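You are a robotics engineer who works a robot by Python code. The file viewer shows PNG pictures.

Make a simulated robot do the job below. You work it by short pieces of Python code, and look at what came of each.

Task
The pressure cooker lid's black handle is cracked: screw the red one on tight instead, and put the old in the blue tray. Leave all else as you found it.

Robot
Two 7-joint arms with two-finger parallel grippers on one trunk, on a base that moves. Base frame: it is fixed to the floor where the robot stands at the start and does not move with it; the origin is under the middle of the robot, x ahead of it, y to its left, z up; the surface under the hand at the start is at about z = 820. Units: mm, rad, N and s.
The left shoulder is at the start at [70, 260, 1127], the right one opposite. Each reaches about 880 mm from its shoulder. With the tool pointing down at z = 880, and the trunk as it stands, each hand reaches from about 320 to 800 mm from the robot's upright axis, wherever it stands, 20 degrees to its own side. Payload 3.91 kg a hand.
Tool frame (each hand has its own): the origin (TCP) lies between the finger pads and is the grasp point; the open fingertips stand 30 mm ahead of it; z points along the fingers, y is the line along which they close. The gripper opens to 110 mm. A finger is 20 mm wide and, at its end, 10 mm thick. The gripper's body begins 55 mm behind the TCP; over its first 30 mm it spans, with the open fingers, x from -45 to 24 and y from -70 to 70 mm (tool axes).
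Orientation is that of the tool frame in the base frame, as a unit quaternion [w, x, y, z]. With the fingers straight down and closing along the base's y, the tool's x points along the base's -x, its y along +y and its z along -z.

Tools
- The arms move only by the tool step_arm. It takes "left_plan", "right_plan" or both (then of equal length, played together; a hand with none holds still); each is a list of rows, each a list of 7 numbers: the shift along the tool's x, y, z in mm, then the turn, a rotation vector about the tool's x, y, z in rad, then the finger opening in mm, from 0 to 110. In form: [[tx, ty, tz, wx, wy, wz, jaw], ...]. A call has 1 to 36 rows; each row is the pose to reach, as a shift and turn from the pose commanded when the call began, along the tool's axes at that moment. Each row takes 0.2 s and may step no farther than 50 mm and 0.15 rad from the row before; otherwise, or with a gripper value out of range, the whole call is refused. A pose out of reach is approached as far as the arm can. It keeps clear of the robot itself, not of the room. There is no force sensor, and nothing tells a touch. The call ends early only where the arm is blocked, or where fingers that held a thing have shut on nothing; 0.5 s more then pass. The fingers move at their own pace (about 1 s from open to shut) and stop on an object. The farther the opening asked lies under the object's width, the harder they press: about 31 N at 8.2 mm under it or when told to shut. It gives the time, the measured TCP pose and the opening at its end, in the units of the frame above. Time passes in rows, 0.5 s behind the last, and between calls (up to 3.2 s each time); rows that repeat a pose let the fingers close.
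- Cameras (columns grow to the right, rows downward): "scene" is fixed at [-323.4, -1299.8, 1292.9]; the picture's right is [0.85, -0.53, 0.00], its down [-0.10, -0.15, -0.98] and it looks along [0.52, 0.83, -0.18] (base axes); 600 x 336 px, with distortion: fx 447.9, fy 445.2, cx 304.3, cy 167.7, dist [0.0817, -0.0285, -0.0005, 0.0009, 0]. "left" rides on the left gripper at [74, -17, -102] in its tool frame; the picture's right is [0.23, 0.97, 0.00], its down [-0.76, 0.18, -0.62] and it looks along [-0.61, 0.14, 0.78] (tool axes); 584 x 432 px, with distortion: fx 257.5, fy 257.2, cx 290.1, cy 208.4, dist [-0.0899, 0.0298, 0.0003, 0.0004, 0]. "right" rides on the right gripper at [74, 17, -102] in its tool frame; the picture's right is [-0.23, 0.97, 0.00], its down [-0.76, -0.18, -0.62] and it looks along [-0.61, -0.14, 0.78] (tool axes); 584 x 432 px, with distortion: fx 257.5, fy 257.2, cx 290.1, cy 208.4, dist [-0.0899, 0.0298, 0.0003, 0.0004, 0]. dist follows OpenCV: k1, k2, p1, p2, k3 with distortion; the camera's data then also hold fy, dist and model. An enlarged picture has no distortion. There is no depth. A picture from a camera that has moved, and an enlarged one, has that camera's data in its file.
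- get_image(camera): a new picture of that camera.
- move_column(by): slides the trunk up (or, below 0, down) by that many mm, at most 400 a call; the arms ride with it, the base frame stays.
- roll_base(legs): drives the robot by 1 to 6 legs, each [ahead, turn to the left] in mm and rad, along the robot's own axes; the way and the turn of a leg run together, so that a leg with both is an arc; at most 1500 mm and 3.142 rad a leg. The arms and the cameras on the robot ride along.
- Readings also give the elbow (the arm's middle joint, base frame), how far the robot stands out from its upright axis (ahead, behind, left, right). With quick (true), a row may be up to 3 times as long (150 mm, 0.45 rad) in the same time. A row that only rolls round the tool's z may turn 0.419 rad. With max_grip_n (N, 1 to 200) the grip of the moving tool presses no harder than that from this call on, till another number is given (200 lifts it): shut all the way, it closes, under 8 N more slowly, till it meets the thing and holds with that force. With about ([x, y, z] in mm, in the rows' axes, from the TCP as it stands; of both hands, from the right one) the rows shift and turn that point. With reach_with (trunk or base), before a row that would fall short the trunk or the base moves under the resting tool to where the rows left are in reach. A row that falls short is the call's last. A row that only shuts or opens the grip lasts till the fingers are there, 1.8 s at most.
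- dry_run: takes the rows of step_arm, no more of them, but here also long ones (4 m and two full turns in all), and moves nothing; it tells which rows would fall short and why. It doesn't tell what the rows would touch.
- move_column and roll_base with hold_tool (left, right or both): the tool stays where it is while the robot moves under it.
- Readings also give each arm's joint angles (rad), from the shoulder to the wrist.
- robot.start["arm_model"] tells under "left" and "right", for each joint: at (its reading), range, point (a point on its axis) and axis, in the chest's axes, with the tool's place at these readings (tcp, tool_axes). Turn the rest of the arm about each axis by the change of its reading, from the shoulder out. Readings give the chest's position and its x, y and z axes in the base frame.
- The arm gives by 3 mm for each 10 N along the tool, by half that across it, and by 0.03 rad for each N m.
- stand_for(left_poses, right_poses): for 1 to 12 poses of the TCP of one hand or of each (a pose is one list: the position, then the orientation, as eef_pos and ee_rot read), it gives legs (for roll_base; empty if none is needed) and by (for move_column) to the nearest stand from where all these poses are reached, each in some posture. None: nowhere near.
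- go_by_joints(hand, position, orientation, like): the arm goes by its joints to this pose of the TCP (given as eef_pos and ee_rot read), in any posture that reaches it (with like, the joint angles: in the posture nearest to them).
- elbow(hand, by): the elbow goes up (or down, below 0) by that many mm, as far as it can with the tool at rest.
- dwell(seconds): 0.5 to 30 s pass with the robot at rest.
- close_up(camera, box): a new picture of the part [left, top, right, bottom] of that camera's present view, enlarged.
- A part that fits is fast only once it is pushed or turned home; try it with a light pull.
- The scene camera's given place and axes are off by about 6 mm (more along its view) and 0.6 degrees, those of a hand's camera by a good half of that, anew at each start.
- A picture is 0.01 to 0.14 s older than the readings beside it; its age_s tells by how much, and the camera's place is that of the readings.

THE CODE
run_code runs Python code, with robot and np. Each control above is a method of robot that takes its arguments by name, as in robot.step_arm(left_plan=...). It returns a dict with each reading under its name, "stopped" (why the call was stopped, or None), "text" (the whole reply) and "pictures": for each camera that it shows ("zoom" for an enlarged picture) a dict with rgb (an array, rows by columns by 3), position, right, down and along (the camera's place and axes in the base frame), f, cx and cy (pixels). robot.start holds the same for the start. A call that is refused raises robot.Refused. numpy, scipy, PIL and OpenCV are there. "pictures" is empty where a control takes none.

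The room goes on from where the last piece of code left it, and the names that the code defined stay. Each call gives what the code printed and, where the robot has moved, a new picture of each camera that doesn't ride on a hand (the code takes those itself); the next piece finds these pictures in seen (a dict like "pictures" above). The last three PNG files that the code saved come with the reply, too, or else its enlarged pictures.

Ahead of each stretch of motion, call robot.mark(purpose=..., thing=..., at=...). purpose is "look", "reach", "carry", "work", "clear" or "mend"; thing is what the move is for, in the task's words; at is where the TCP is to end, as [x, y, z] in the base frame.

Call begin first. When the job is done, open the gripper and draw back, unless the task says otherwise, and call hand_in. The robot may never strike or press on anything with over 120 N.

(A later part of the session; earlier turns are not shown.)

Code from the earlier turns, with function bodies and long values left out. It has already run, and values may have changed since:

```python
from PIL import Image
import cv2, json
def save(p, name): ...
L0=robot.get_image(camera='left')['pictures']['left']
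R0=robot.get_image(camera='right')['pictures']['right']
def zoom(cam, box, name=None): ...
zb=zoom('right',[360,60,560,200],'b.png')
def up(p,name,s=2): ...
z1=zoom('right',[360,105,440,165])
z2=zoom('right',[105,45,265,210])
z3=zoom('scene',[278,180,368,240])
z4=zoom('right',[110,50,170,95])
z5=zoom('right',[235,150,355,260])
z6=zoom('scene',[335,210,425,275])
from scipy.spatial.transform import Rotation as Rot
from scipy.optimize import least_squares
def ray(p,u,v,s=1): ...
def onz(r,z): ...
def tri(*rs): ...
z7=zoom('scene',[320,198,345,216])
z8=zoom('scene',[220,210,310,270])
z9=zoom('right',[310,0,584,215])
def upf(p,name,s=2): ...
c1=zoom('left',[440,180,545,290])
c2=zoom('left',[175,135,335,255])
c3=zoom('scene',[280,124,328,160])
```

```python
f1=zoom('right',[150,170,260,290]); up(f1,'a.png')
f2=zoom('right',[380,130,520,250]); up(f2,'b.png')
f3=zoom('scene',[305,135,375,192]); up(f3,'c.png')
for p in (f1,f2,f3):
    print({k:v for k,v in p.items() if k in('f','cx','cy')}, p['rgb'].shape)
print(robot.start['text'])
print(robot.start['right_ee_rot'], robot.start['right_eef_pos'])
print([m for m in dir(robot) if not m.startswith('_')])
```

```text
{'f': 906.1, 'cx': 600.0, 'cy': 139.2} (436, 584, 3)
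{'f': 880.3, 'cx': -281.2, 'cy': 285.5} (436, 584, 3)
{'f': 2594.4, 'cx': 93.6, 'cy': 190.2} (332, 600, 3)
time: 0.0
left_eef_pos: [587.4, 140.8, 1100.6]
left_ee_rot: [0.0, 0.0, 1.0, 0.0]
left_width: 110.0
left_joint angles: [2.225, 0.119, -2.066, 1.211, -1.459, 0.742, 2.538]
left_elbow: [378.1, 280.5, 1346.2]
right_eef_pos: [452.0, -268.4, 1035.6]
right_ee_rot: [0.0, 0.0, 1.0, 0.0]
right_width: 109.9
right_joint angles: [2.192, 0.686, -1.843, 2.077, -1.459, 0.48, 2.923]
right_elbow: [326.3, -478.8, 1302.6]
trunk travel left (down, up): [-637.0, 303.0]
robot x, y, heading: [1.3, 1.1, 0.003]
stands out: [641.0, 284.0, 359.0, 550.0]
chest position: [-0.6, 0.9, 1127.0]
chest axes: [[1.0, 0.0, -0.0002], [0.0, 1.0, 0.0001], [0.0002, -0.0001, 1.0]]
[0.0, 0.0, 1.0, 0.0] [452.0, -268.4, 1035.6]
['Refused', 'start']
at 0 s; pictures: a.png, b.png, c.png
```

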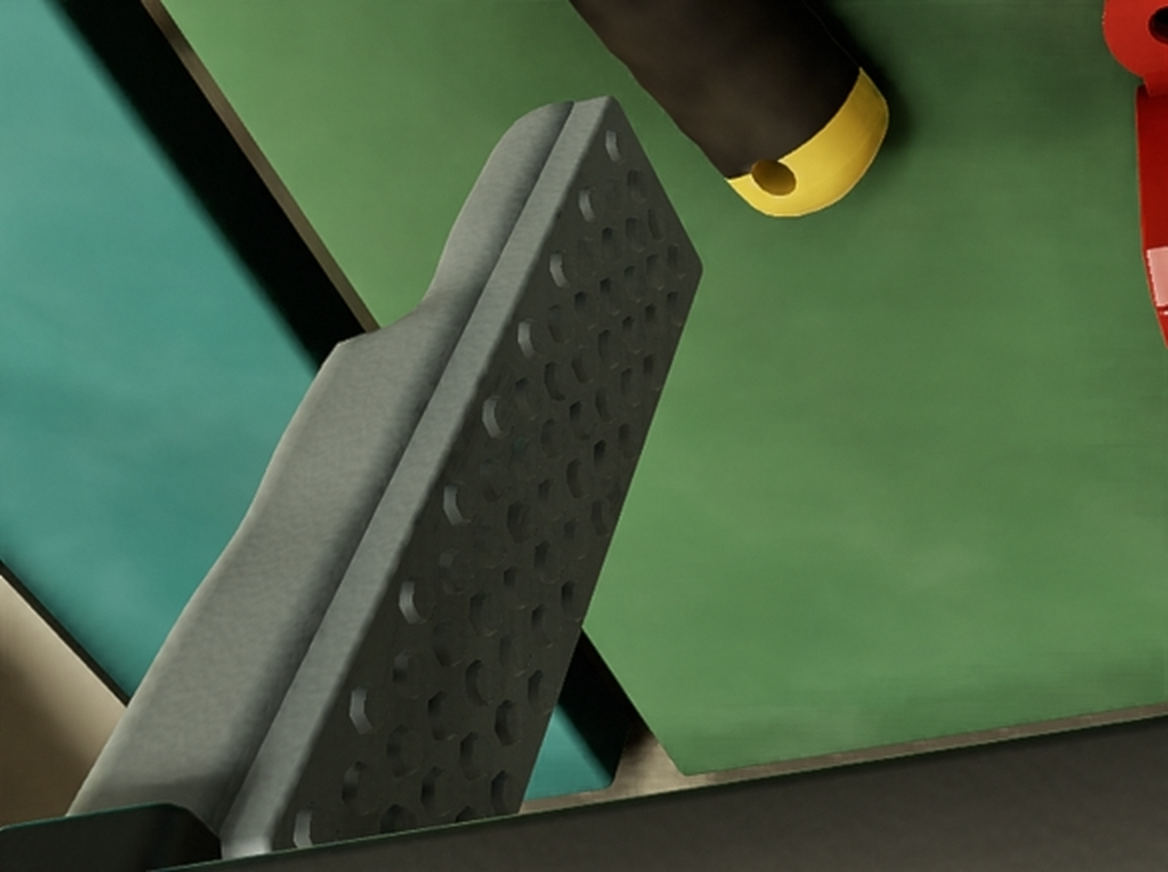

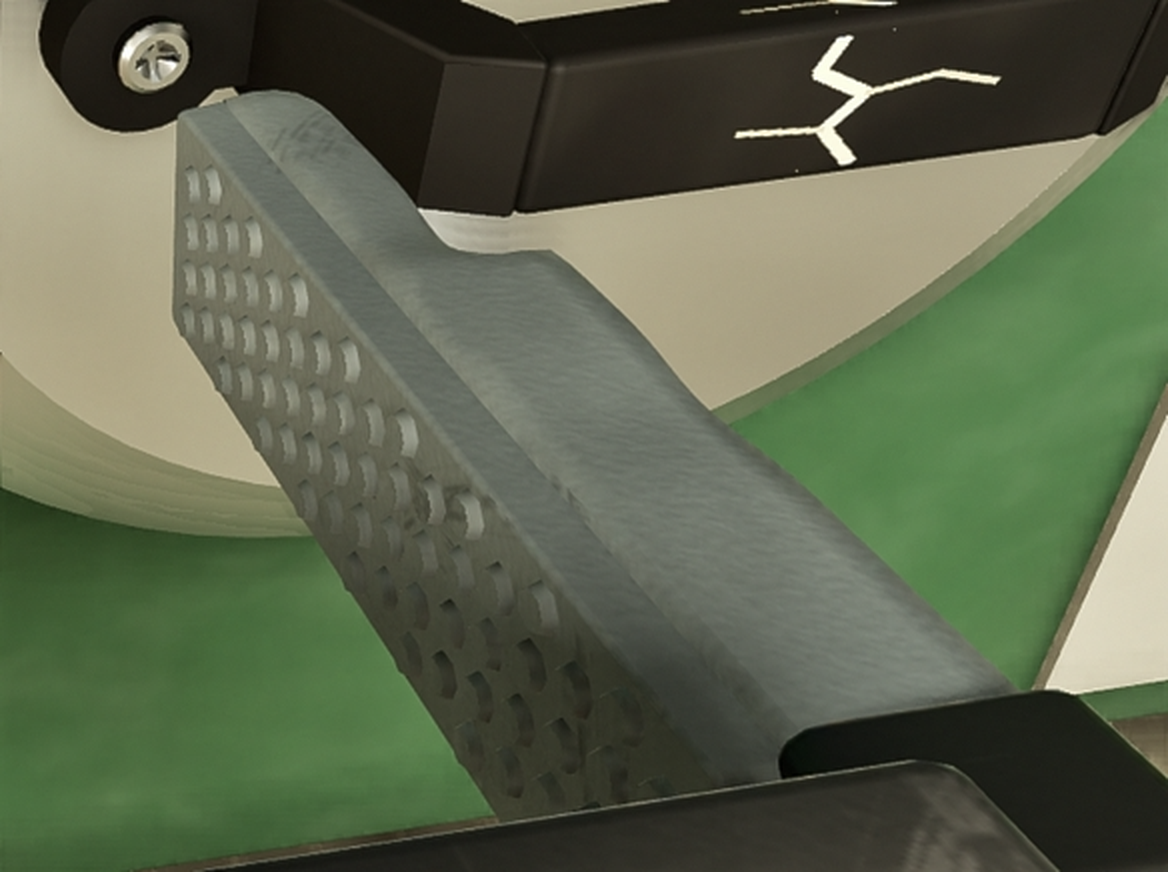

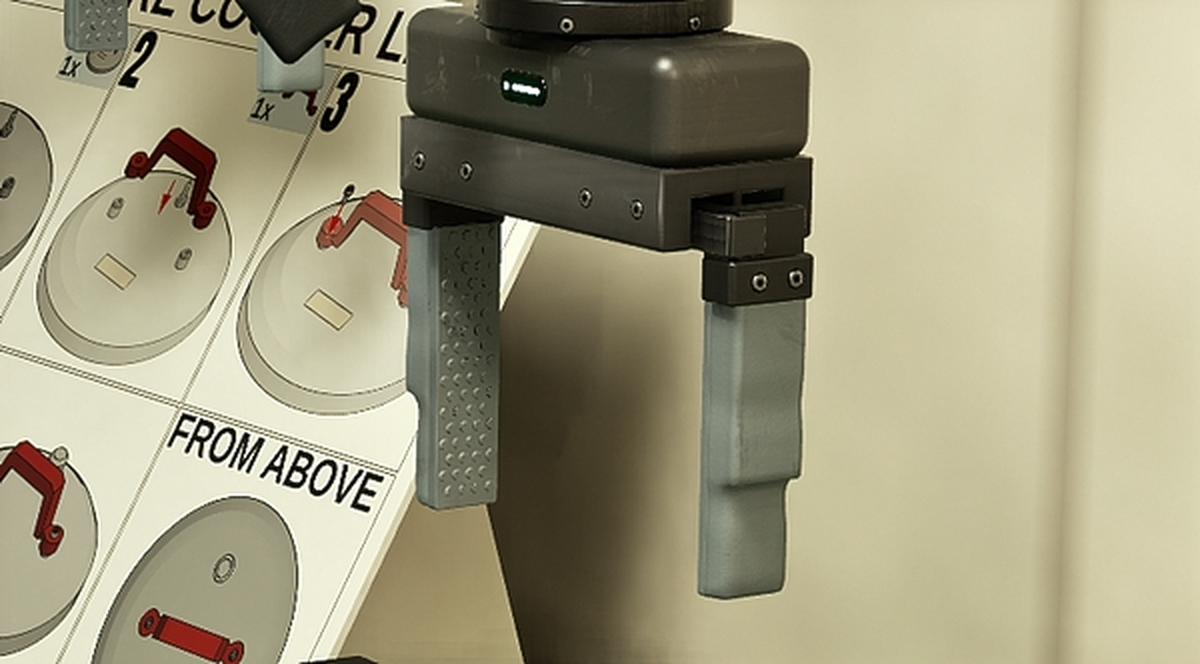

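```python
g1=zoom('left',[85,120,215,240]); up(g1,'a.png')
g2=zoom('left',[360,165,490,290]); up(g2,'b.png')
g3=zoom('left',[0,0,260,195]); up(g3,'c.png')
RD=np.diag([-1.,1,-1])
def orth(M):
    U,_,Vt=np.linalg.svd(M); return U@Vt
NOM={'left':(np.array([74.,-17,-102]), orth(RD.T@np.c_[L0['right'],L0['down'],L0['along']])),
     'right':(np.array([74.,17,-102]), orth(RD.T@np.c_[R0['right'],R0['down'],R0['along']])),
     'scene':(np.array(z3['position']), orth(np.c_[z3['right'],z3['down'],z3['along']]))}
def nrm(p,u,v,s=2):
    u=(u+0.5)/s-0.5; v=(v+0.5)/s-0.5
    if 'dist' in p:
        K=np.array([[p['f'],0,p['cx']],[0,p['fy'],p['cy']],[0,0,1.]])
        return cv2.undistortPointsIter(np.array([[[u,v]]],float),K,np.array(p['dist']),None,None,(3,50,1e-9))[0,0]
    return np.array([(u-p['cx'])/p['f'],(v-p['cy'])/p['f']])
def cray(cam,n):
    t,R=cam; d=R@np.r_[n,1]; return t,d/np.linalg.norm(d)
for p,u,v in [(f1,611,96),(f1,704,268),(f2,178,113),(f2,173,324)]:
    print(onz(cray(NOM['right'],nrm(p,u,v)),30))
print(NOM['left'][1].round(4).tolist(),NOM['right'][1].round(4).tolist())
```

```text
[  2.35 -51.84  30.  ]
[-17.15 -51.44  30.  ]
[ 3.41 60.94 30.  ]
[-16.42  61.11  30.  ]
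[[0.2264, -0.7609, -0.6081], [0.974, 0.1773, 0.1409], [0.0006, -0.6242, 0.7813]] [[-0.2253, -0.7611, -0.6082], [0.9743, -0.1758, -0.141], [0.0004, -0.6244, 0.7811]]
at 0 s; pictures: a.png, b.png, c.png
```

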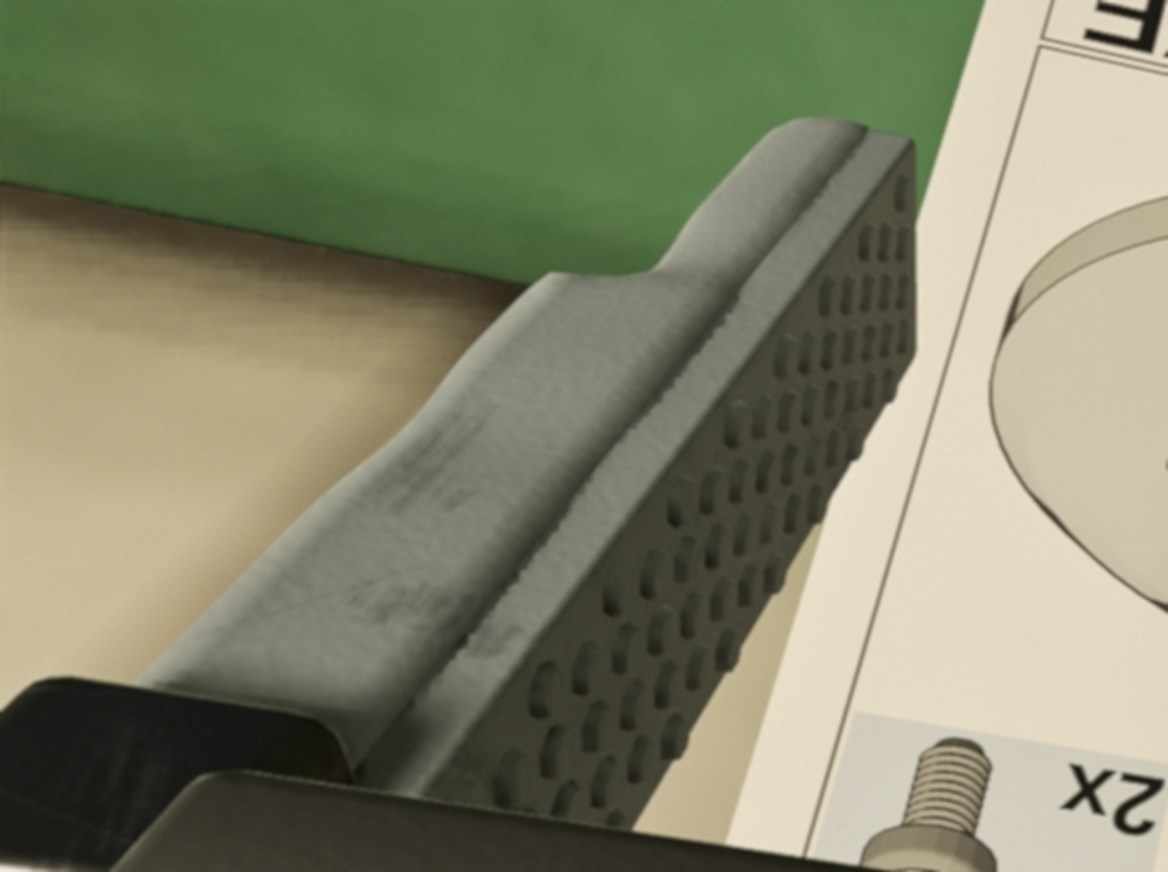

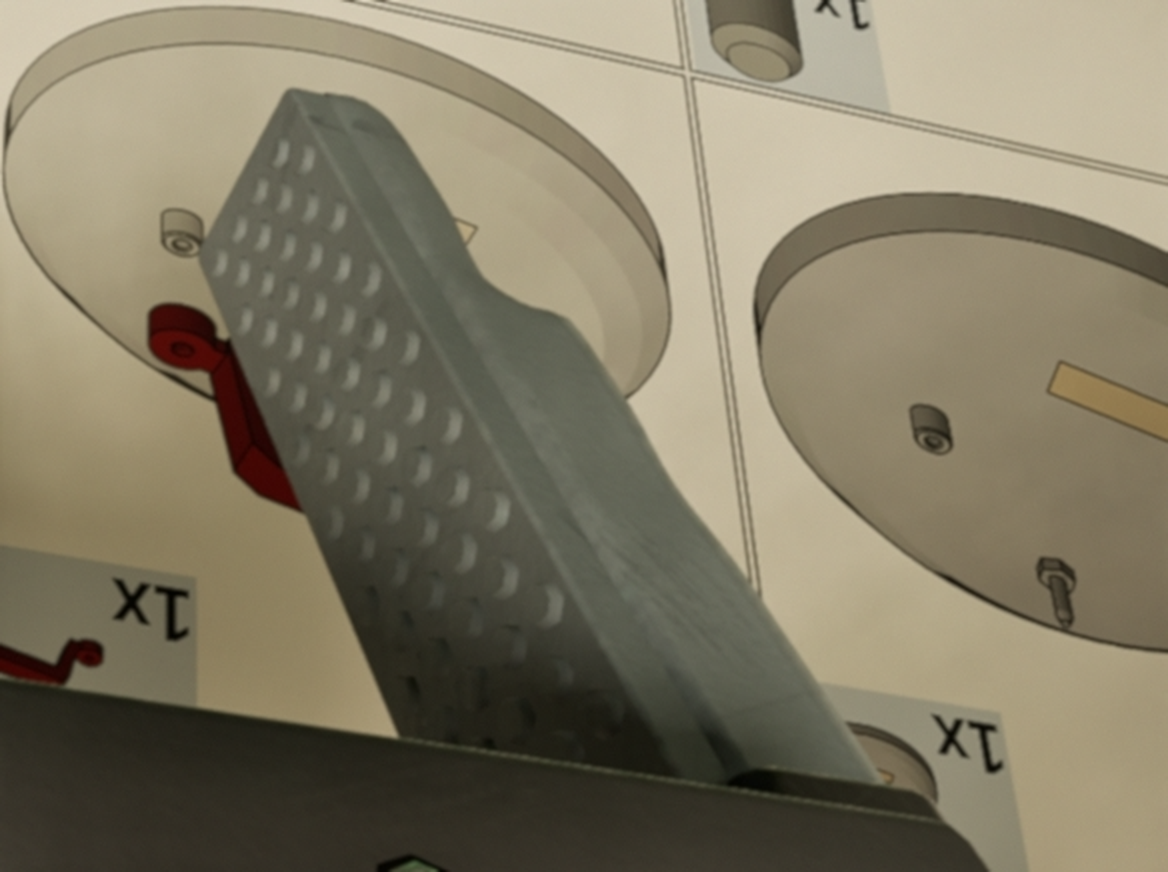

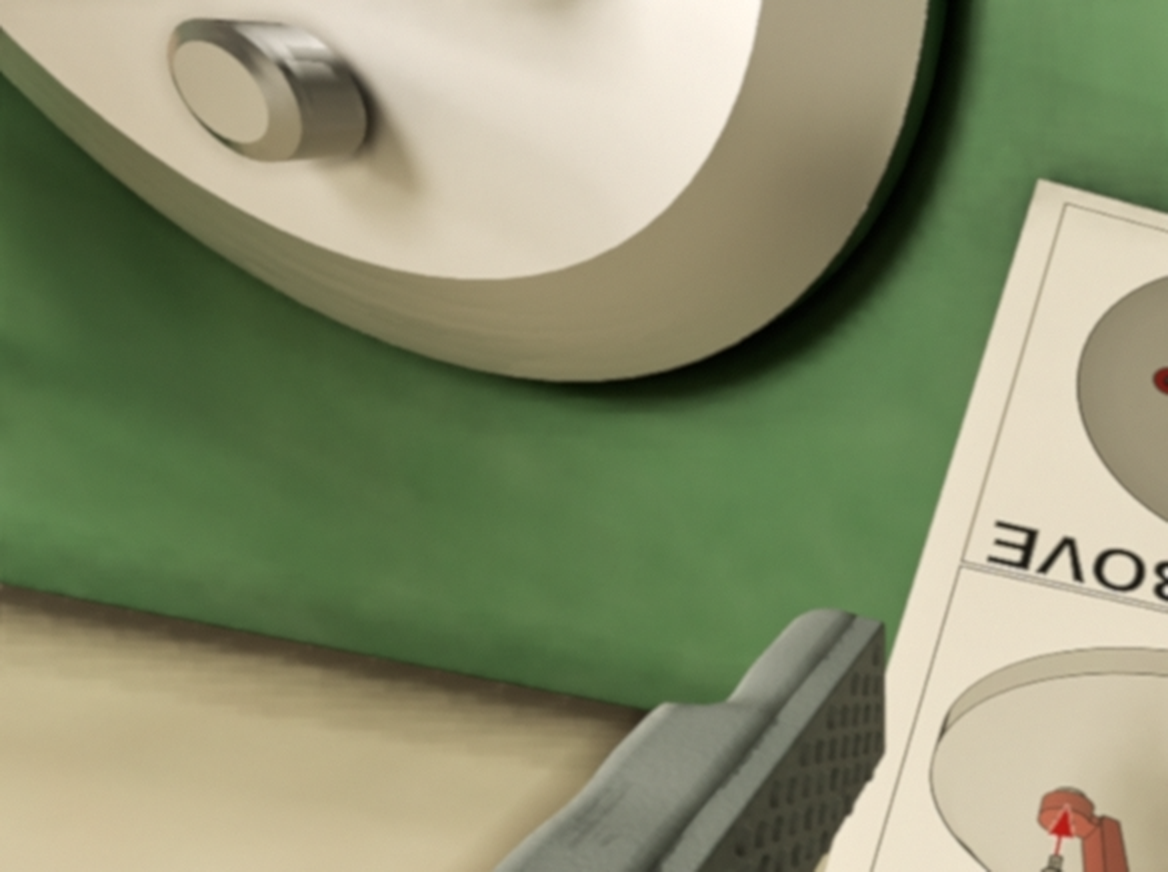

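```python
for p,u,v in [(g1,914,140),(g1,917,352),(g2,288,87),(g2,197,256)]:
    print(onz(cray(NOM['left'],nrm(p,u,v)),30))
from PIL import ImageDraw
def mosaic(ps,name,cols=2,marks=None):
    w=max(p['rgb'].shape[1] for p in ps);h=max(p['rgb'].shape[0] for p in ps)
    rows=(len(ps)+cols-1)//cols
    im=Image.new('RGB',(w*cols,h*rows))
    for i,p in enumerate(ps): im.paste(Image.fromarray(p['rgb']),((i%cols)*w,(i//cols)*h))
    im.save(name)
def zat(cam,u,v,w):
    W,H=(600,336) if cam=='scene' else (584,432)
    h=w*H/W
    l=min(max(u-w/2,0),W-w); t=min(max(v-h/2,0),H-h)
    return zoom(cam,[int(round(l)),int(round(t)),int(round(l+w)),int(round(t+h))])
bsR=[zat('right',u,v,60) for u,v in [(141,314),(206,306),(398,280),(484,265)]]
bsL=[zat('left',u,v,60) for u,v in [(117,257),(208,270),(405,297),(471,305)]]
mosaic(bsR,'a.png'); mosaic(bsL,'b.png')
f4=zoom('scene',[318,136,364,162]); up(f4,'c.png')
```

```text
[  8.27 -55.89  30.  ]
[-10.84 -55.76  30.  ]
[ 8.45 56.74 30.  ]
[-11.08  56.77  30.  ]
at 0 s; pictures: a.png, b.png, c.png
```

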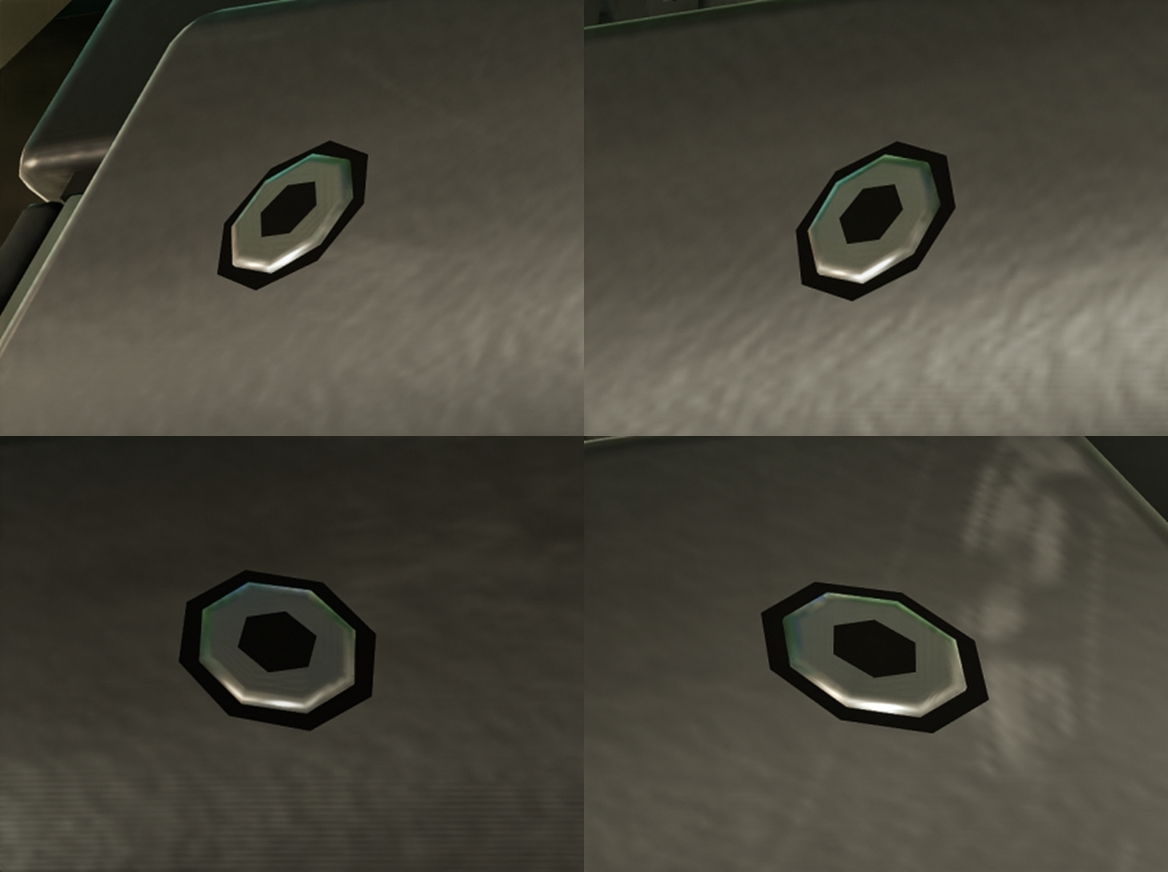

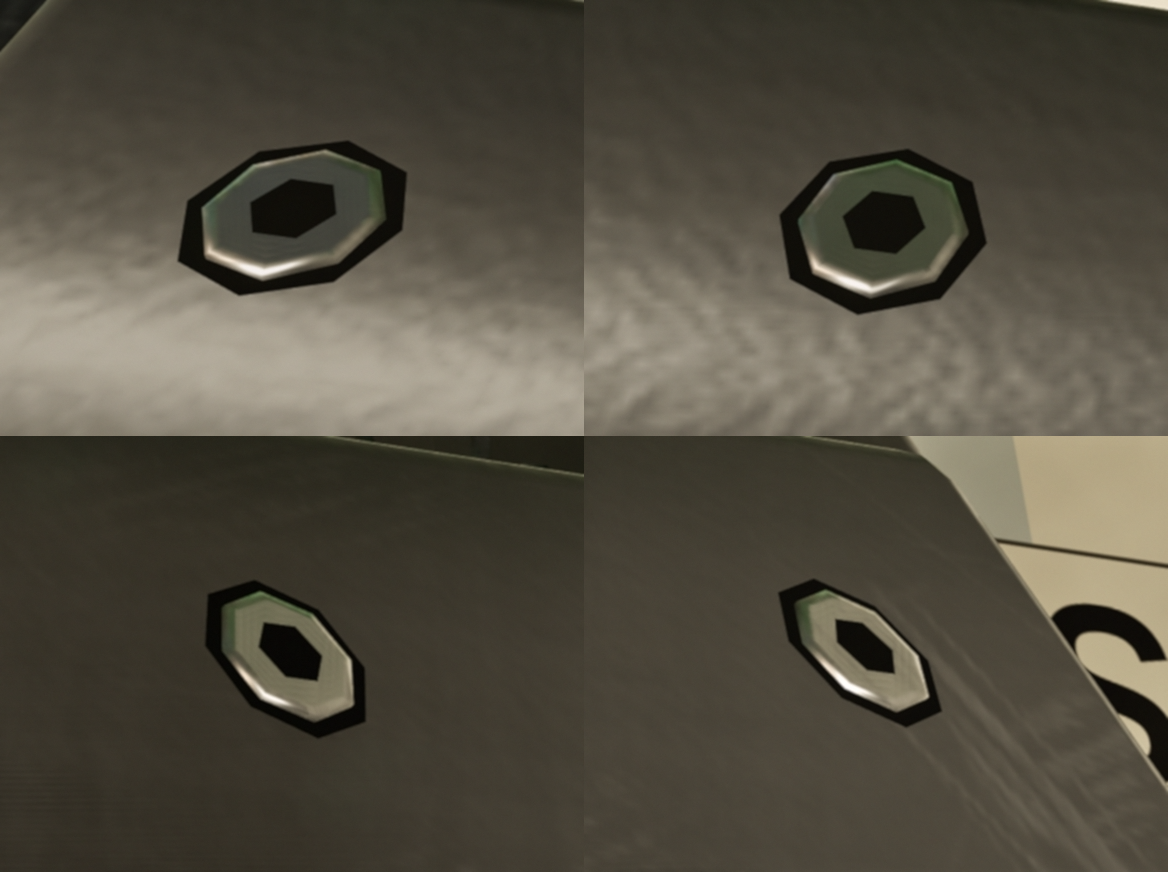

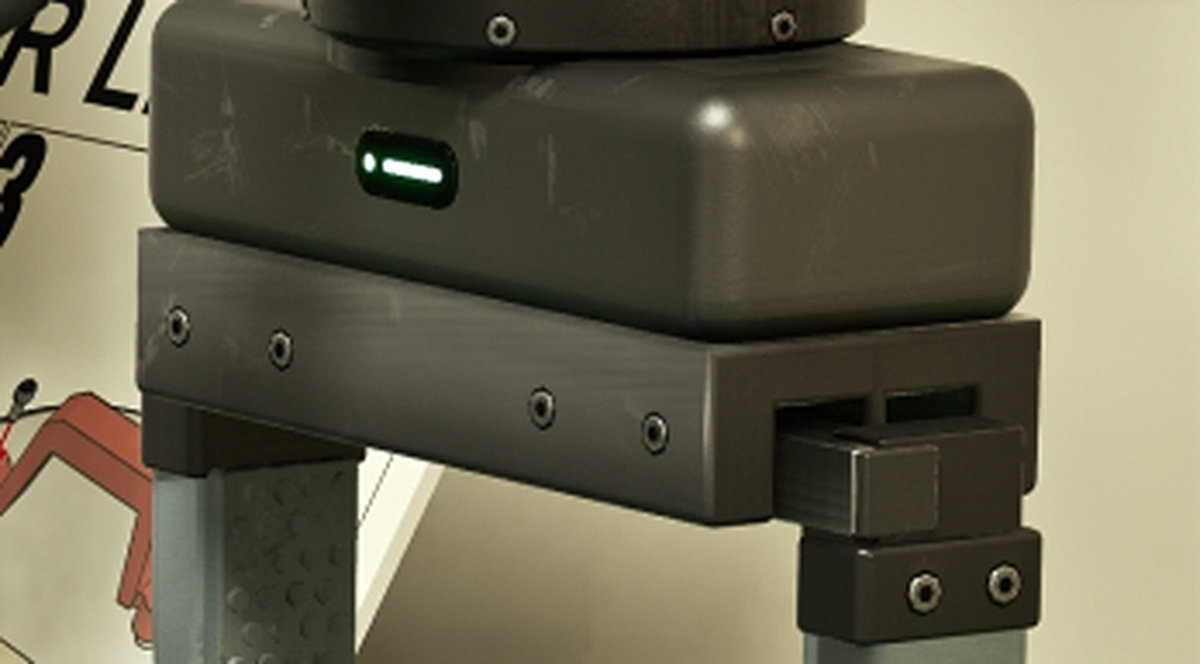

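```python
def q2R(q): return Rot.from_quat([q[1],q[2],q[3],q[0]]).as_matrix()
def R2q(R):
    q=Rot.from_matrix(R).as_quat(); return [q[3],q[0],q[1],q[2]]
def rv(v): return cv2.Rodrigues(np.array(v,float))[0]
AM=robot.start['arm_model']
def fk(hand,q):
    m=AM[hand]; R=np.eye(3); t=np.zeros(3)
    for i in range(7):
        Ri=rv(np.array(m['axis'][i])/np.linalg.norm(m['axis'][i])*(q[i]-m['at'][i])); p=np.array(m['point'][i])
        t=R@(p-Ri@p)+t; R=R@Ri
    return R@np.array(m['tcp'])+t, R@np.array(m['tool_axes']).T
class BA:
    def __init__(s): s.x={}; s.x0={}; s.sig={}; s.obs=[]; s.states={}
    def add(s,n,v,sig=1e4):
        s.x0[n]=np.atleast_1d(np.array(v,float)); s.x[n]=s.x0[n].copy(); s.sig[n]=np.ones_like(s.x0[n])*sig
    def state(s,k,hand,pos,R,sp=0.7,sr=0.001):
        s.states[(k,hand)]=(np.array(pos,float),np.array(R)); s.add(f'P{k}{hand}',np.zeros(6),np.array([sp]*3+[sr*1000]*3))
    def pose(s,k,hand):
        key=('p',k,hand)
        if key not in s.c:
            p,R=s.states[(k,hand)]; d=s.x[f'P{k}{hand}']; s.c[key]=(p+d[:3], rv(d[3:]/1000)@R)
        return s.c[key]
    def mount(s,c):
        key=('m',c)
        if key not in s.c:
            t,R=NOM[c]; d=s.x['C'+c]; s.c[key]=(t+d[:3], R@rv(d[3:]/1000))
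        return s.c[key]
    def cam(s,c,k):
        t,R=s.mount(c)
        if c=='scene' or k is None: return t,R
        p,Q=s.pose(k,c); return p+Q@t, Q@R
    def W(s,k,hand,X):
        p,Q=s.pose(k,hand); return p+Q@np.array(X)
    def see(s,label,c,k,n,fn,sig):
        if isinstance(fn,str):
            nm=fn; fn=lambda nm=nm:s.x[nm]
        def r():
            t,R=s.cam(c,k); X=R.T@(fn()-t); return (X[:2]/X[2]-n)/sig
        s.obs.append((label,r))
    def solve(s,show=2.5,only=None):
        names=list(s.x) if only is None else only; sz=np.cumsum([0]+[len(s.x[n]) for n in names])
        def f(v):
            s.c={}
            for i,n in enumerate(names): s.x[n]=v[sz[i]:sz[i+1]]
            return np.concatenate([np.atleast_1d(r()) for _,r in s.obs]+[(s.x[n]-s.x0[n])/s.sig[n] for n in names])
        o=least_squares(f,np.concatenate([s.x[n] for n in names]),method='lm'); f(o.x.copy())
        sd=np.sqrt(np.diag(np.linalg.inv(o.jac.T@o.jac))); s.sd={n:sd[sz[i]:sz[i+1]] for i,n in enumerate(names)}
        print('chi2',round(2*o.cost,1),'dof',len(o.fun)-len(o.x)-sum((s.sig[n]>999).sum() for n in names))
        for l,r in s.obs:
            if np.abs(r()).max()>show: print('  res',l,r())
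    def pr(s,*ns):
        for n in (ns or s.x): print(n,s.x[n],'+-',s.sd.get(n))
B=BA(); B.c={}
B.add('Cleft',np.zeros(6),np.array([3.5]*3+[6]*3)); B.add('Cright',np.zeros(6),np.array([3.5]*3+[6]*3)); B.add('Cscene',np.zeros(6),np.array([8]*3+[10]*3))
B.state(0,'left',[587.2,140.4,1100.8],RD,0.5,0.0004); B.state(0,'right',[452,-267.7,1035.4],RD,0.5,0.0004)
B.add('pad',[9.5,0.7,30],np.array([0.7,0.6,0.5]))   # half width, face offset, tip z
B.add('bs',[22,27,48,-66],np.array([5,5,5,5]))
def padc(sx,sy,w=110): return np.array([sx*B.x['pad'][0], sy*(w/2+B.x['pad'][1]), B.x['pad'][2]])
def bsp(i):
    b=B.x['bs']; return np.array([b[0],[-b[2],-b[1],b[1],b[2]][i],b[3]])
for c,lst in (('right',[(f1,611,96,1,-1),(f1,704,268,-1,-1),(f2,178,113,1,1),(f2,173,324,-1,1)]),('left',[(g1,914,140,1,-1),(g1,917,352,-1,-1),(g2,288,87,1,1),(g2,197,256,-1,1)])):
    for p,u,v,sx,sy in lst: B.see(f'pad{c}{sx}{sy}',c,None,nrm(p,u,v),lambda sx=sx,sy=sy:padc(sx,sy),0.001)
from scipy import ndimage as ndi
def darkc(p,u,v,thr=40):
    g=p['rgb'].astype(float).mean(2); lab,_=ndi.label(g<thr); l=lab[int(v),int(u)]; yy,xx=np.nonzero(lab==l); return xx.mean(),yy.mean(),len(xx)
for c,ps,uv in (('right',bsR,[(288,209),(287,213),(277,205),(290,212)]),('left',bsL,[(293,208),(299,222),(290,215),(281,210)])):
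    for i,(p,(u,v)) in enumerate(zip(ps,uv)):
        u,v,n=darkc(p,u,v); print(c,i,round(u,1),round(v,1),n)
        B.see(f'bs{c}{i}',c,None,nrm(p,u,v,1),lambda i=i:bsp(i),0.0003)
for i,(u,v) in enumerate([(654,433),(541,408),(281,350),(177,327)]):
    B.see(f'bsS{i}','scene',0,nrm(f4,u,v),lambda i=i:B.W(0,'right',bsp(i)),0.0002)
for p,u,v,h,sx,sy in [(f3,439,509,'right',1,1),(f3,496,501,'right',-1,1),(c3,434,285,'left',1,1),(c3,508,278,'left',-1,1)]:
    B.see(f'padS{h}{sx}','scene',0,nrm(p,u,v),lambda h=h,sx=sx,sy=sy:B.W(0,h,padc(sx,sy)),0.0004)
def pt(name,*os):
    if name not in B.x:
        B.c={}; B.add(name,tri(*[cray(B.cam(c,k),nrm(p,u,v)) for c,k,p,u,v,e in os])[0])
    for c,k,p,u,v,e in os: B.see(f'{name}:{c}{k}',c,k,nrm(p,u,v),name,e/2/p['f'])
pt('A',('right',0,z1,474,452,2),('scene',0,z7,605,447,2))
pt('B',('right',0,z9,922,473,3),('scene',0,z3,476,228,4))
pt('r1',('right',0,z5,512,180,1.5),('scene',0,z6,498,265,1))
pt('tip',('right',0,z4,292,215,3),('scene',0,z6,315,571,2))
pt('root',('right',0,z2,626,500,4),('scene',0,z6,523,433,3))
pt('hole',('right',0,z2,835,793,2),('scene',0,z6,691,279,2))
pt('lab1',('right',0,z9,507,304,1.5),('scene',0,z3,483,399,2))
pt('lab2',('right',0,z9,768,261,1.5),('scene',0,z3,387,347,2))
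pt('lab3',('right',0,z9,808,127,1.5),('scene',0,z3,312,358,2))
pt('lab4',('right',0,z9,529,177,1.5),('scene',0,z3,405,412,2))
pt('valve',('left',0,g3,221,92,2),('scene',0,z7,810,116,2))
pt('card',('left',0,g3,1039,179,2),('right',0,z9,1036,486,3),('scene',0,z3,340,284,4))
B.add('lid',[500,-105,870,105])
def circ(c,k,n,name,sig):
    def r():
        L=B.x[name]; t,d=cray(B.cam(c,k),n); X=onz((t,d),L[2]); e=X[:2]-L[:2]; rr=np.linalg.norm(e); e=np.r_[e/rr,0]
        tang=np.cross([0,0,1],e); nn=np.cross(tang,d); nn/=np.linalg.norm(nn)
        return (rr-L[3])*abs(e@nn)/np.linalg.norm(X-t)/sig
    B.obs.append((f'circ{name}{c}{k}',r))
for u,v in [(201,540),(520,72),(1043,245),(880,7),(260,360),(240,700),(340,787),(760,698)]: circ('right',0,nrm(z9,u,v),'lid',0.003)
for u,v in [(760,20),(480,279),(680,200),(200,186),(10,33)]: circ('left',0,nrm(g3,u,v),'lid',0.002)
for u,v in [(240,352),(934,358),(590,457),(820,431),(350,424)]: circ('scene',0,nrm(z3,u,v),'lid',0.0006)
B.solve(); B.pr()
```

```text
right 0 287.8 208.9 1991
right 1 286.6 213.7 2512
right 2 276.9 205.5 3550
right 3 290.3 212.4 3554
left 0 292.6 208.1 3775
left 1 299.4 222.0 3703
left 2 290.0 215.2 2324
left 3 280.4 210.0 1786
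chi2 605.4 dof 76
  res card:left0 [ 2.03 -3.54]
  res card:right0 [ 5.82 -1.8 ]
  res card:scene0 [20.99  5.57]
  res circlidright0 -2.8347558332897296
Cleft [ 1.32 -0.69  0.33 -0.99  1.51  1.22] +- [0.49 0.11 0.72 3.14 0.89 0.54]
Cright [ 6.71 -5.44  0.01  1.77  2.1   7.82] +- [0.5  0.09 0.73 3.1  0.85 0.55]
Cscene [ -2.7    0.97   9.33 -14.11   5.67  -8.23] +- [3.03 3.12 3.03 1.83 1.42 2.72]
P0left [-0.06 -0.04 -0.32  0.02  0.16  0.02] +- [0.43 0.48 0.46 0.4  0.4  0.4 ]
P0right [ 0.07  0.04  0.29  0.1  -0.17 -0.01] +- [0.43 0.48 0.45 0.4  0.4  0.39]
pad [ 9.73  1.21 30.02] +- [0.07 0.21 0.49]
bs [ 24.48  25.18  45.89 -64.93] +- [0.38 0.12 0.22 0.62]
A [ 497.62 -174.21  885.68] +- [0.68 0.51 0.89]
B [508.18 -31.24 884.27] +- [1.61 2.17 2.08]
r1 [ 546.6  -301.56  831.04] +- [0.84 0.59 1.07]
tip [ 368.43 -440.96  825.34] +- [0.84 0.85 1.14]
root [ 465.92 -407.21  830.75] +- [1.07 1.07 1.32]
hole [ 549.84 -381.29  851.05] +- [0.93 0.82 1.16]
lab1 [ 448.53 -129.73  863.55] +- [0.81 0.76 1.17]
lab2 [453.68 -68.18 862.83] +- [0.84 0.99 1.23]
lab3 [426.84 -67.07 863.35] +- [0.79 0.95 1.21]
lab4 [ 422.13 -127.72  863.33] +- [0.77 0.74 1.17]
valve [ 570.12 -112.02  896.14] +- [0.77 0.65 0.81]
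card [549.29  58.55 829.52] +- [0.96 0.65 1.16]
lid [ 502.69 -104.74  864.96  105.04] +- [0.81 0.54 0.91 0.33]
at 0 s; pictures: none, as the robot has not moved
```

```python
def drop(l): B.obs=[o for o in B.obs if o[0]!=l]
drop('card:scene0'); B.solve(); B.pr()
def R_(c,k,p,u,v,s=2): return cray(B.cam(c,k),nrm(p,u,v,s))
print('r2',onz(R_('scene',0,z6,844,188),B.x['r1'][2]))
for nm,u,v in [('tray near',585,590),('tray right',1015,485),('tray left',183,312)]:
    print(nm,onz(R_('scene',0,z8,u,v),820))
for nm,u,v in [('tray top near',585,462),('right',1015,357),('left',183,192),('far',580,121)]:
    print(nm,onz(R_('scene',0,z8,u,v),855))
print('wall/table edge',onz(R_('left',0,g3,0,585),820),onz(R_('left',0,g3,640,710),820),onz(R_('right',0,f1,688,775),820),onz(R_('right',0,f1,1160,705),820))
print('table right edge',onz(R_('right',0,z2,0,70),820),onz(R_('right',0,z2,535,868),820))
w1=zoom('scene',[120,20,420,240]); up(w1,'a.png')
w2=zoom('left',[200,20,584,350]); up(w2,'b.png')
w3=zoom('right',[172,122,256,208]); up(w3,'c.png')
```

```text
chi2 38.7 dof 74
Cleft [ 0.51 -0.72  1.14  0.2   2.14  1.33] +- [0.5  0.11 0.72 3.15 0.89 0.55]
Cright [ 5.84 -5.37  0.75  4.18  0.89  7.66] +- [0.51 0.09 0.73 3.11 0.86 0.56]
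Cscene [ 7.25  2.66  1.46 -9.63  0.71 -5.74] +- [3.08 3.15 3.14 1.9  1.44 2.73]
P0left [-0.03  0.04  0.16 -0.01 -0.01  0.02] +- [0.43 0.48 0.46 0.4  0.4  0.4 ]
P0right [ 0.   -0.05 -0.17  0.02  0.02 -0.04] +- [0.43 0.48 0.46 0.4  0.4  0.39]
pad [ 9.65  0.81 29.95] +- [0.07 0.22 0.49]
bs [ 23.74  25.17  45.86 -64.08] +- [0.38 0.12 0.22 0.62]
A [ 496.33 -175.31  886.88] +- [0.68 0.53 0.89]
B [506.12 -34.9  886.5 ] +- [1.58 2.16 2.06]
r1 [ 545.   -301.45  832.07] +- [0.84 0.59 1.07]
tip [ 368.32 -440.38  825.65] +- [0.84 0.85 1.13]
root [ 465.31 -406.62  831.22] +- [1.07 1.07 1.31]
hole [ 548.51 -380.68  851.49] +- [0.93 0.82 1.16]
lab1 [ 447.74 -131.26  865.06] +- [0.8  0.77 1.17]
lab2 [452.72 -70.61 864.66] +- [0.84 1.01 1.23]
lab3 [426.3  -69.32 864.99] +- [0.78 0.97 1.22]
lab4 [ 421.68 -129.17  864.73] +- [0.77 0.75 1.17]
valve [ 569.96 -110.59  896.68] +- [0.77 0.65 0.8 ]
card [552.1   56.93 824.45] +- [0.99 0.66 1.38]
lid [ 502.71 -104.66  865.11  105.  ] +- [0.81 0.54 0.91 0.32]
r2 [ 685.37 -302.62  832.07]
tray near [ 187.31 -296.58  820.  ]
tray right [ 310.32 -293.66  820.  ]
tray left [179.89 -66.52 820.  ]
tray top near [ 184.64 -302.69  855.  ]
right [ 308.84 -295.7   855.  ]
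left [180.45 -67.6  855.  ]
far [303.09 -66.93 855.  ]
wall/table edge [ 759.93 -301.3   820.  ] [760.46 -82.42 820.  ] [ 757.31 -495.31  820.  ] [ 758.83 -357.53  820.  ]
table right edge [ 351.9 -496.1  820. ] [ 573.07 -497.36  820.  ]
at 0 s; pictures: a.png, b.png, c.png
```

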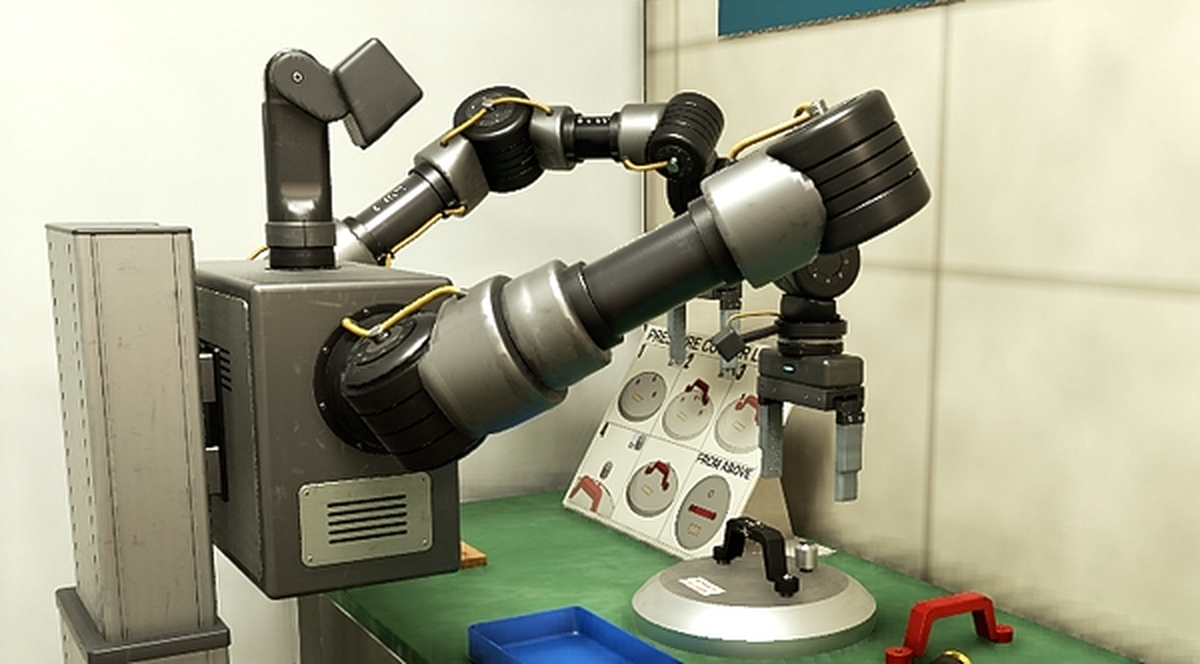

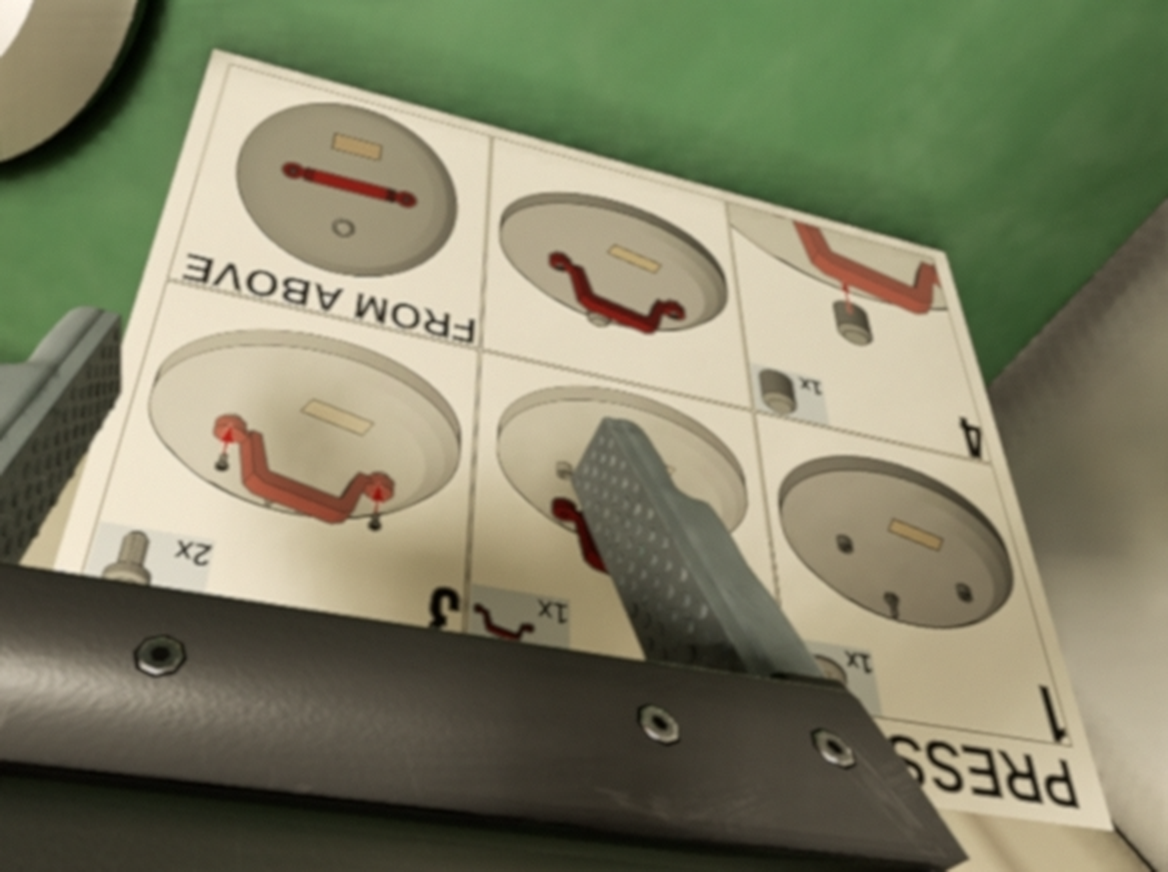

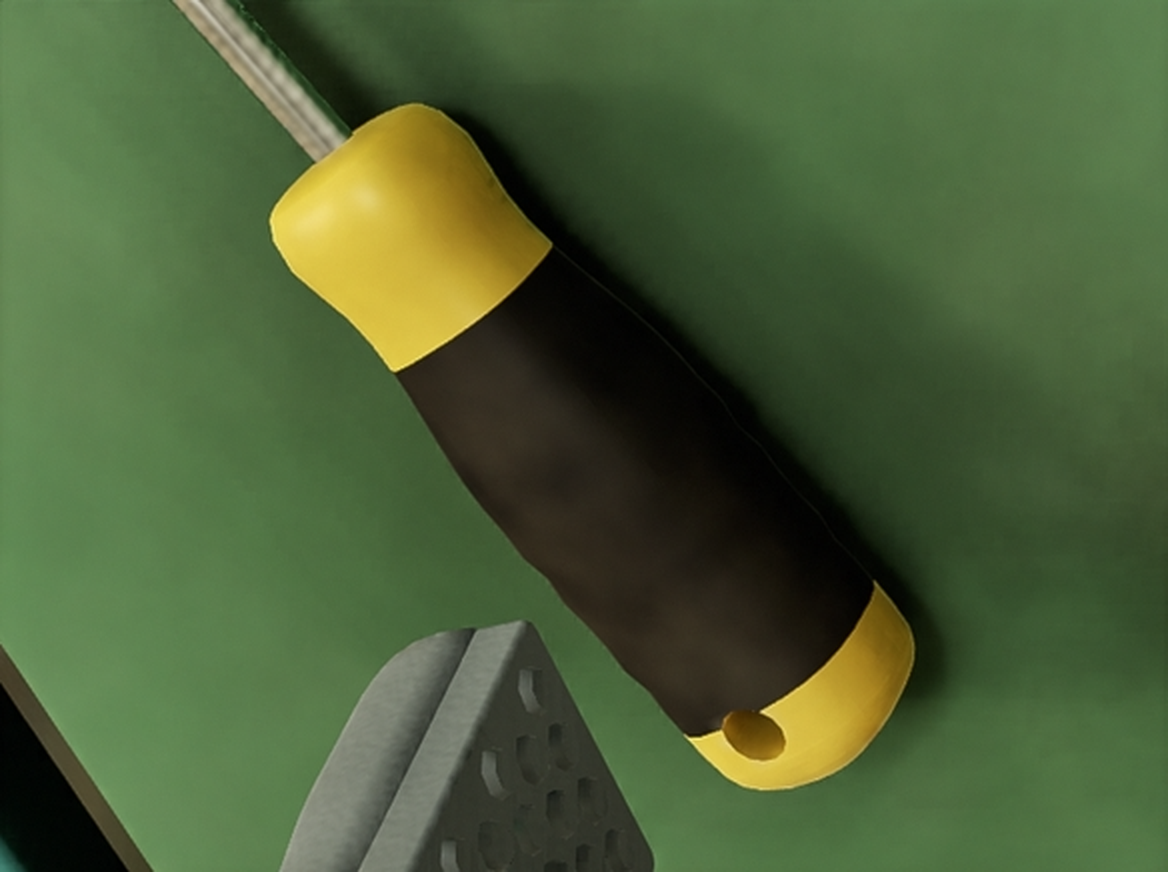

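```python
tip0=B.x['tip'].copy(); root0=B.x['root'].copy(); ax0=(root0-tip0)/np.linalg.norm(root0-tip0); print(ax0.round(4), np.linalg.norm(root0-tip0))
def sil(r,P,a):
    o,d=r; n=np.cross(a,d); n/=np.linalg.norm(n); off=(o-P)@n
    s=np.linalg.lstsq(np.c_[a,-d,n],o-P,rcond=None)[0][0]; return round(s,1),round(off,1)
print([sil(R_('right',0,w3,u,v),root0,ax0) for u,v in [(172,0),(318,162),(272,218),(292,270),(350,320),(395,372),(455,470),(525,558),(600,640),(650,692),(688,737),(735,783),(780,790),(860,753)]])
print([sil(R_('right',0,w3,u,v),root0,ax0) for u,v in [(236,0),(352,134),(415,103),(462,130),(505,195),(552,245),(650,325),(720,400),(800,488),(875,582),(910,630),(912,670)]])
def unit(v): v=np.array(v,float); return v/np.linalg.norm(v)
def Rz(a): return rv([0,0,a])
def Rdown(yaw): return Rz(np.radians(yaw))@RD
def Rxz(x,z):
    z=unit(z); x=unit(x-z*(np.array(x)@z)); return np.c_[x,np.cross(z,x),z]
def logR(R): return Rot.from_matrix(R).as_rotvec()
CMD={'left':[np.array([587.2,140.4,1100.9]),RD.copy(),110.],'right':[np.array([452,-267.7,1035.3]),RD.copy(),110.]}
def rows(hand,poses):
    p0,R0_,_=CMD[hand]
    return [[*map(float,R0_.T@(np.array(p)-p0)),*map(float,logR(R0_.T@R)),float(j)] for p,R,j in poses]
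def ik(hand,p,R,q0,chest=np.array([0,0,1127.])):
    rg=np.array(AM[hand]['range'])
    def f(q):
        P,Q=fk(hand,q); return np.r_[P+chest-p,300*logR(Q.T@R),0.5*(q-q0)]
    o=least_squares(f,np.clip(q0,rg[:,0]+.02,rg[:,1]-.02),bounds=(rg[:,0]+.005,rg[:,1]-.005)); return o.x, np.linalg.norm(o.fun[:6])
qR=np.array(robot.start['right_joint angles']); qL=np.array(robot.start['left_joint angles'])
Rg=Rxz(-ax0,unit(np.cross(ax0,np.cross(ax0,[0,0,1])))); print(Rg)
pg=root0+ax0*18-Rg[:,2]*21; print(pg)
q1,e=ik('right',pg,Rg,qR); print(q1,e)
for psi in (20,45,60,75,90):
    zz=np.array([np.cos(np.radians(psi)),np.sin(np.radians(psi)),0]); Rh=Rxz([0,0,-1.],zz); ph=np.array([496,-175,1080])-21*zz
    print(psi,*ik('right',ph,Rh,q1))
    print(robot.dry_run(right_plan=rows('right',[(pg,Rg,50),(pg+[0,0,100],Rg,50),(ph,Rh,50)]))['text'])
for P in ([496,-175,1125],[496,-175,1046],[507,-35,1046]):
    print(*ik('left',np.array(P),Rdown(-90),qL))
    print(robot.dry_run(left_plan=rows('left',[(np.array(P),Rdown(-90),50)]))['text'])
```

```text
[0.94 0.33 0.05] 102.84539830522765
[(np.float64(-23.9), np.float64(-3.1)), (np.float64(-0.2), np.float64(-2.9)), (np.float64(1.5), np.float64(-11.8)), (np.float64(7.6), np.float64(-14.3)), (np.float64(16.3), np.float64(-13.1)), (np.float64(24.5), np.float64(-13.4)), (np.float64(38.5), np.float64(-16.2)), (np.float64(53.0), np.float64(-17.3)), (np.float64(67.8), np.float64(-17.3)), (np.float64(77.7), np.float64(-17.1)), (np.float64(86.1), np.float64(-17.5)), (np.float64(95.6), np.float64(-17.0)), (np.float64(100.8), np.float64(-13.0)), (np.float64(104.5), np.float64(-1.0))]
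[(np.float64(-19.7), np.float64(2.6)), (np.float64(-0.3), np.float64(2.5)), (np.float64(1.4), np.float64(11.0)), (np.float64(7.1), np.float64(13.3)), (np.float64(16.3), np.float64(12.1)), (np.float64(24.5), np.float64(12.6)), (np.float64(39.9), np.float64(15.6)), (np.float64(53.2), np.float64(16.3)), (np.float64(69.3), np.float64(17.0)), (np.float64(86.3), np.float64(16.5)), (np.float64(95.0), np.float64(16.0)), (np.float64(99.9), np.float64(12.5))]
[[-0.94 -0.33  0.05]
 [-0.33  0.94  0.02]
 [-0.05  0.   -1.  ]]
[ 481.21 -401.09  853.16]
[ 1.9   0.96 -2.11  1.91 -1.22  0.05  2.15] 0.0013315910159142075
20 [ 0.64  0.77 -0.7   2.51 -0.   -1.07  0.95] 46.48704050113441
right hand would fall short: row 3 (row 3: joint 4 at its end (1 is at the shoulder); short by 122.0 mm and 0.733 rad; the last pose is in reach with the trunk moved by 150.0 mm; with reach_with the robot looks for a place from which the rows are in reach)
45 [ 1.49  1.23 -1.75  2.49  0.24 -0.45  1.33] 0.005314024440319856
every row is in reach
60 [ 1.61  1.25 -1.83  2.32  0.18 -0.    1.43] 0.0029155770613831884
every row is in reach
75 [ 1.6   1.21 -1.8   2.13  0.13  0.4   1.47] 0.0021101484082460885
every row is in reach
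90 [ 1.54  1.12 -1.69  1.93  0.07  0.77  1.48] 0.002012741591726251
every row is in reach
[ 2.46 -0.4  -2.17  1.17 -0.72  1.08  1.86] 40.317392692198965
left hand would fall short: row 1 (row 1: the arm would meet the robot's body; short by 128.0 mm and 0.611 rad; no clear posture reaches the last pose from here; it does with the tool turned by [-0.367, -0.367, 0.0] rad about the base axes; with reach_with the robot looks for a place from which the rows are in reach)
[ 2.2  -0.4  -1.94  1.13 -1.14  0.76  1.62] 34.23059356420653
left hand would fall short: row 1 (row 1: the arm would meet the robot's body; short by 99.0 mm and 0.471 rad; no clear posture reaches the last pose from here; it does with the base 300.0 mm ahead and 0.0 to the left and the trunk moved by -300.0; it does with the tool turned by [-0.192, -0.192, 0.0] rad about the base axes; with reach_with the robot looks for a place from which the rows are in reach)
[ 2.26 -0.15 -2.04  1.43 -1.08  0.75  1.61] 0.0011207594092196833
every row is in reach
at 0 s; pictures: scene
```

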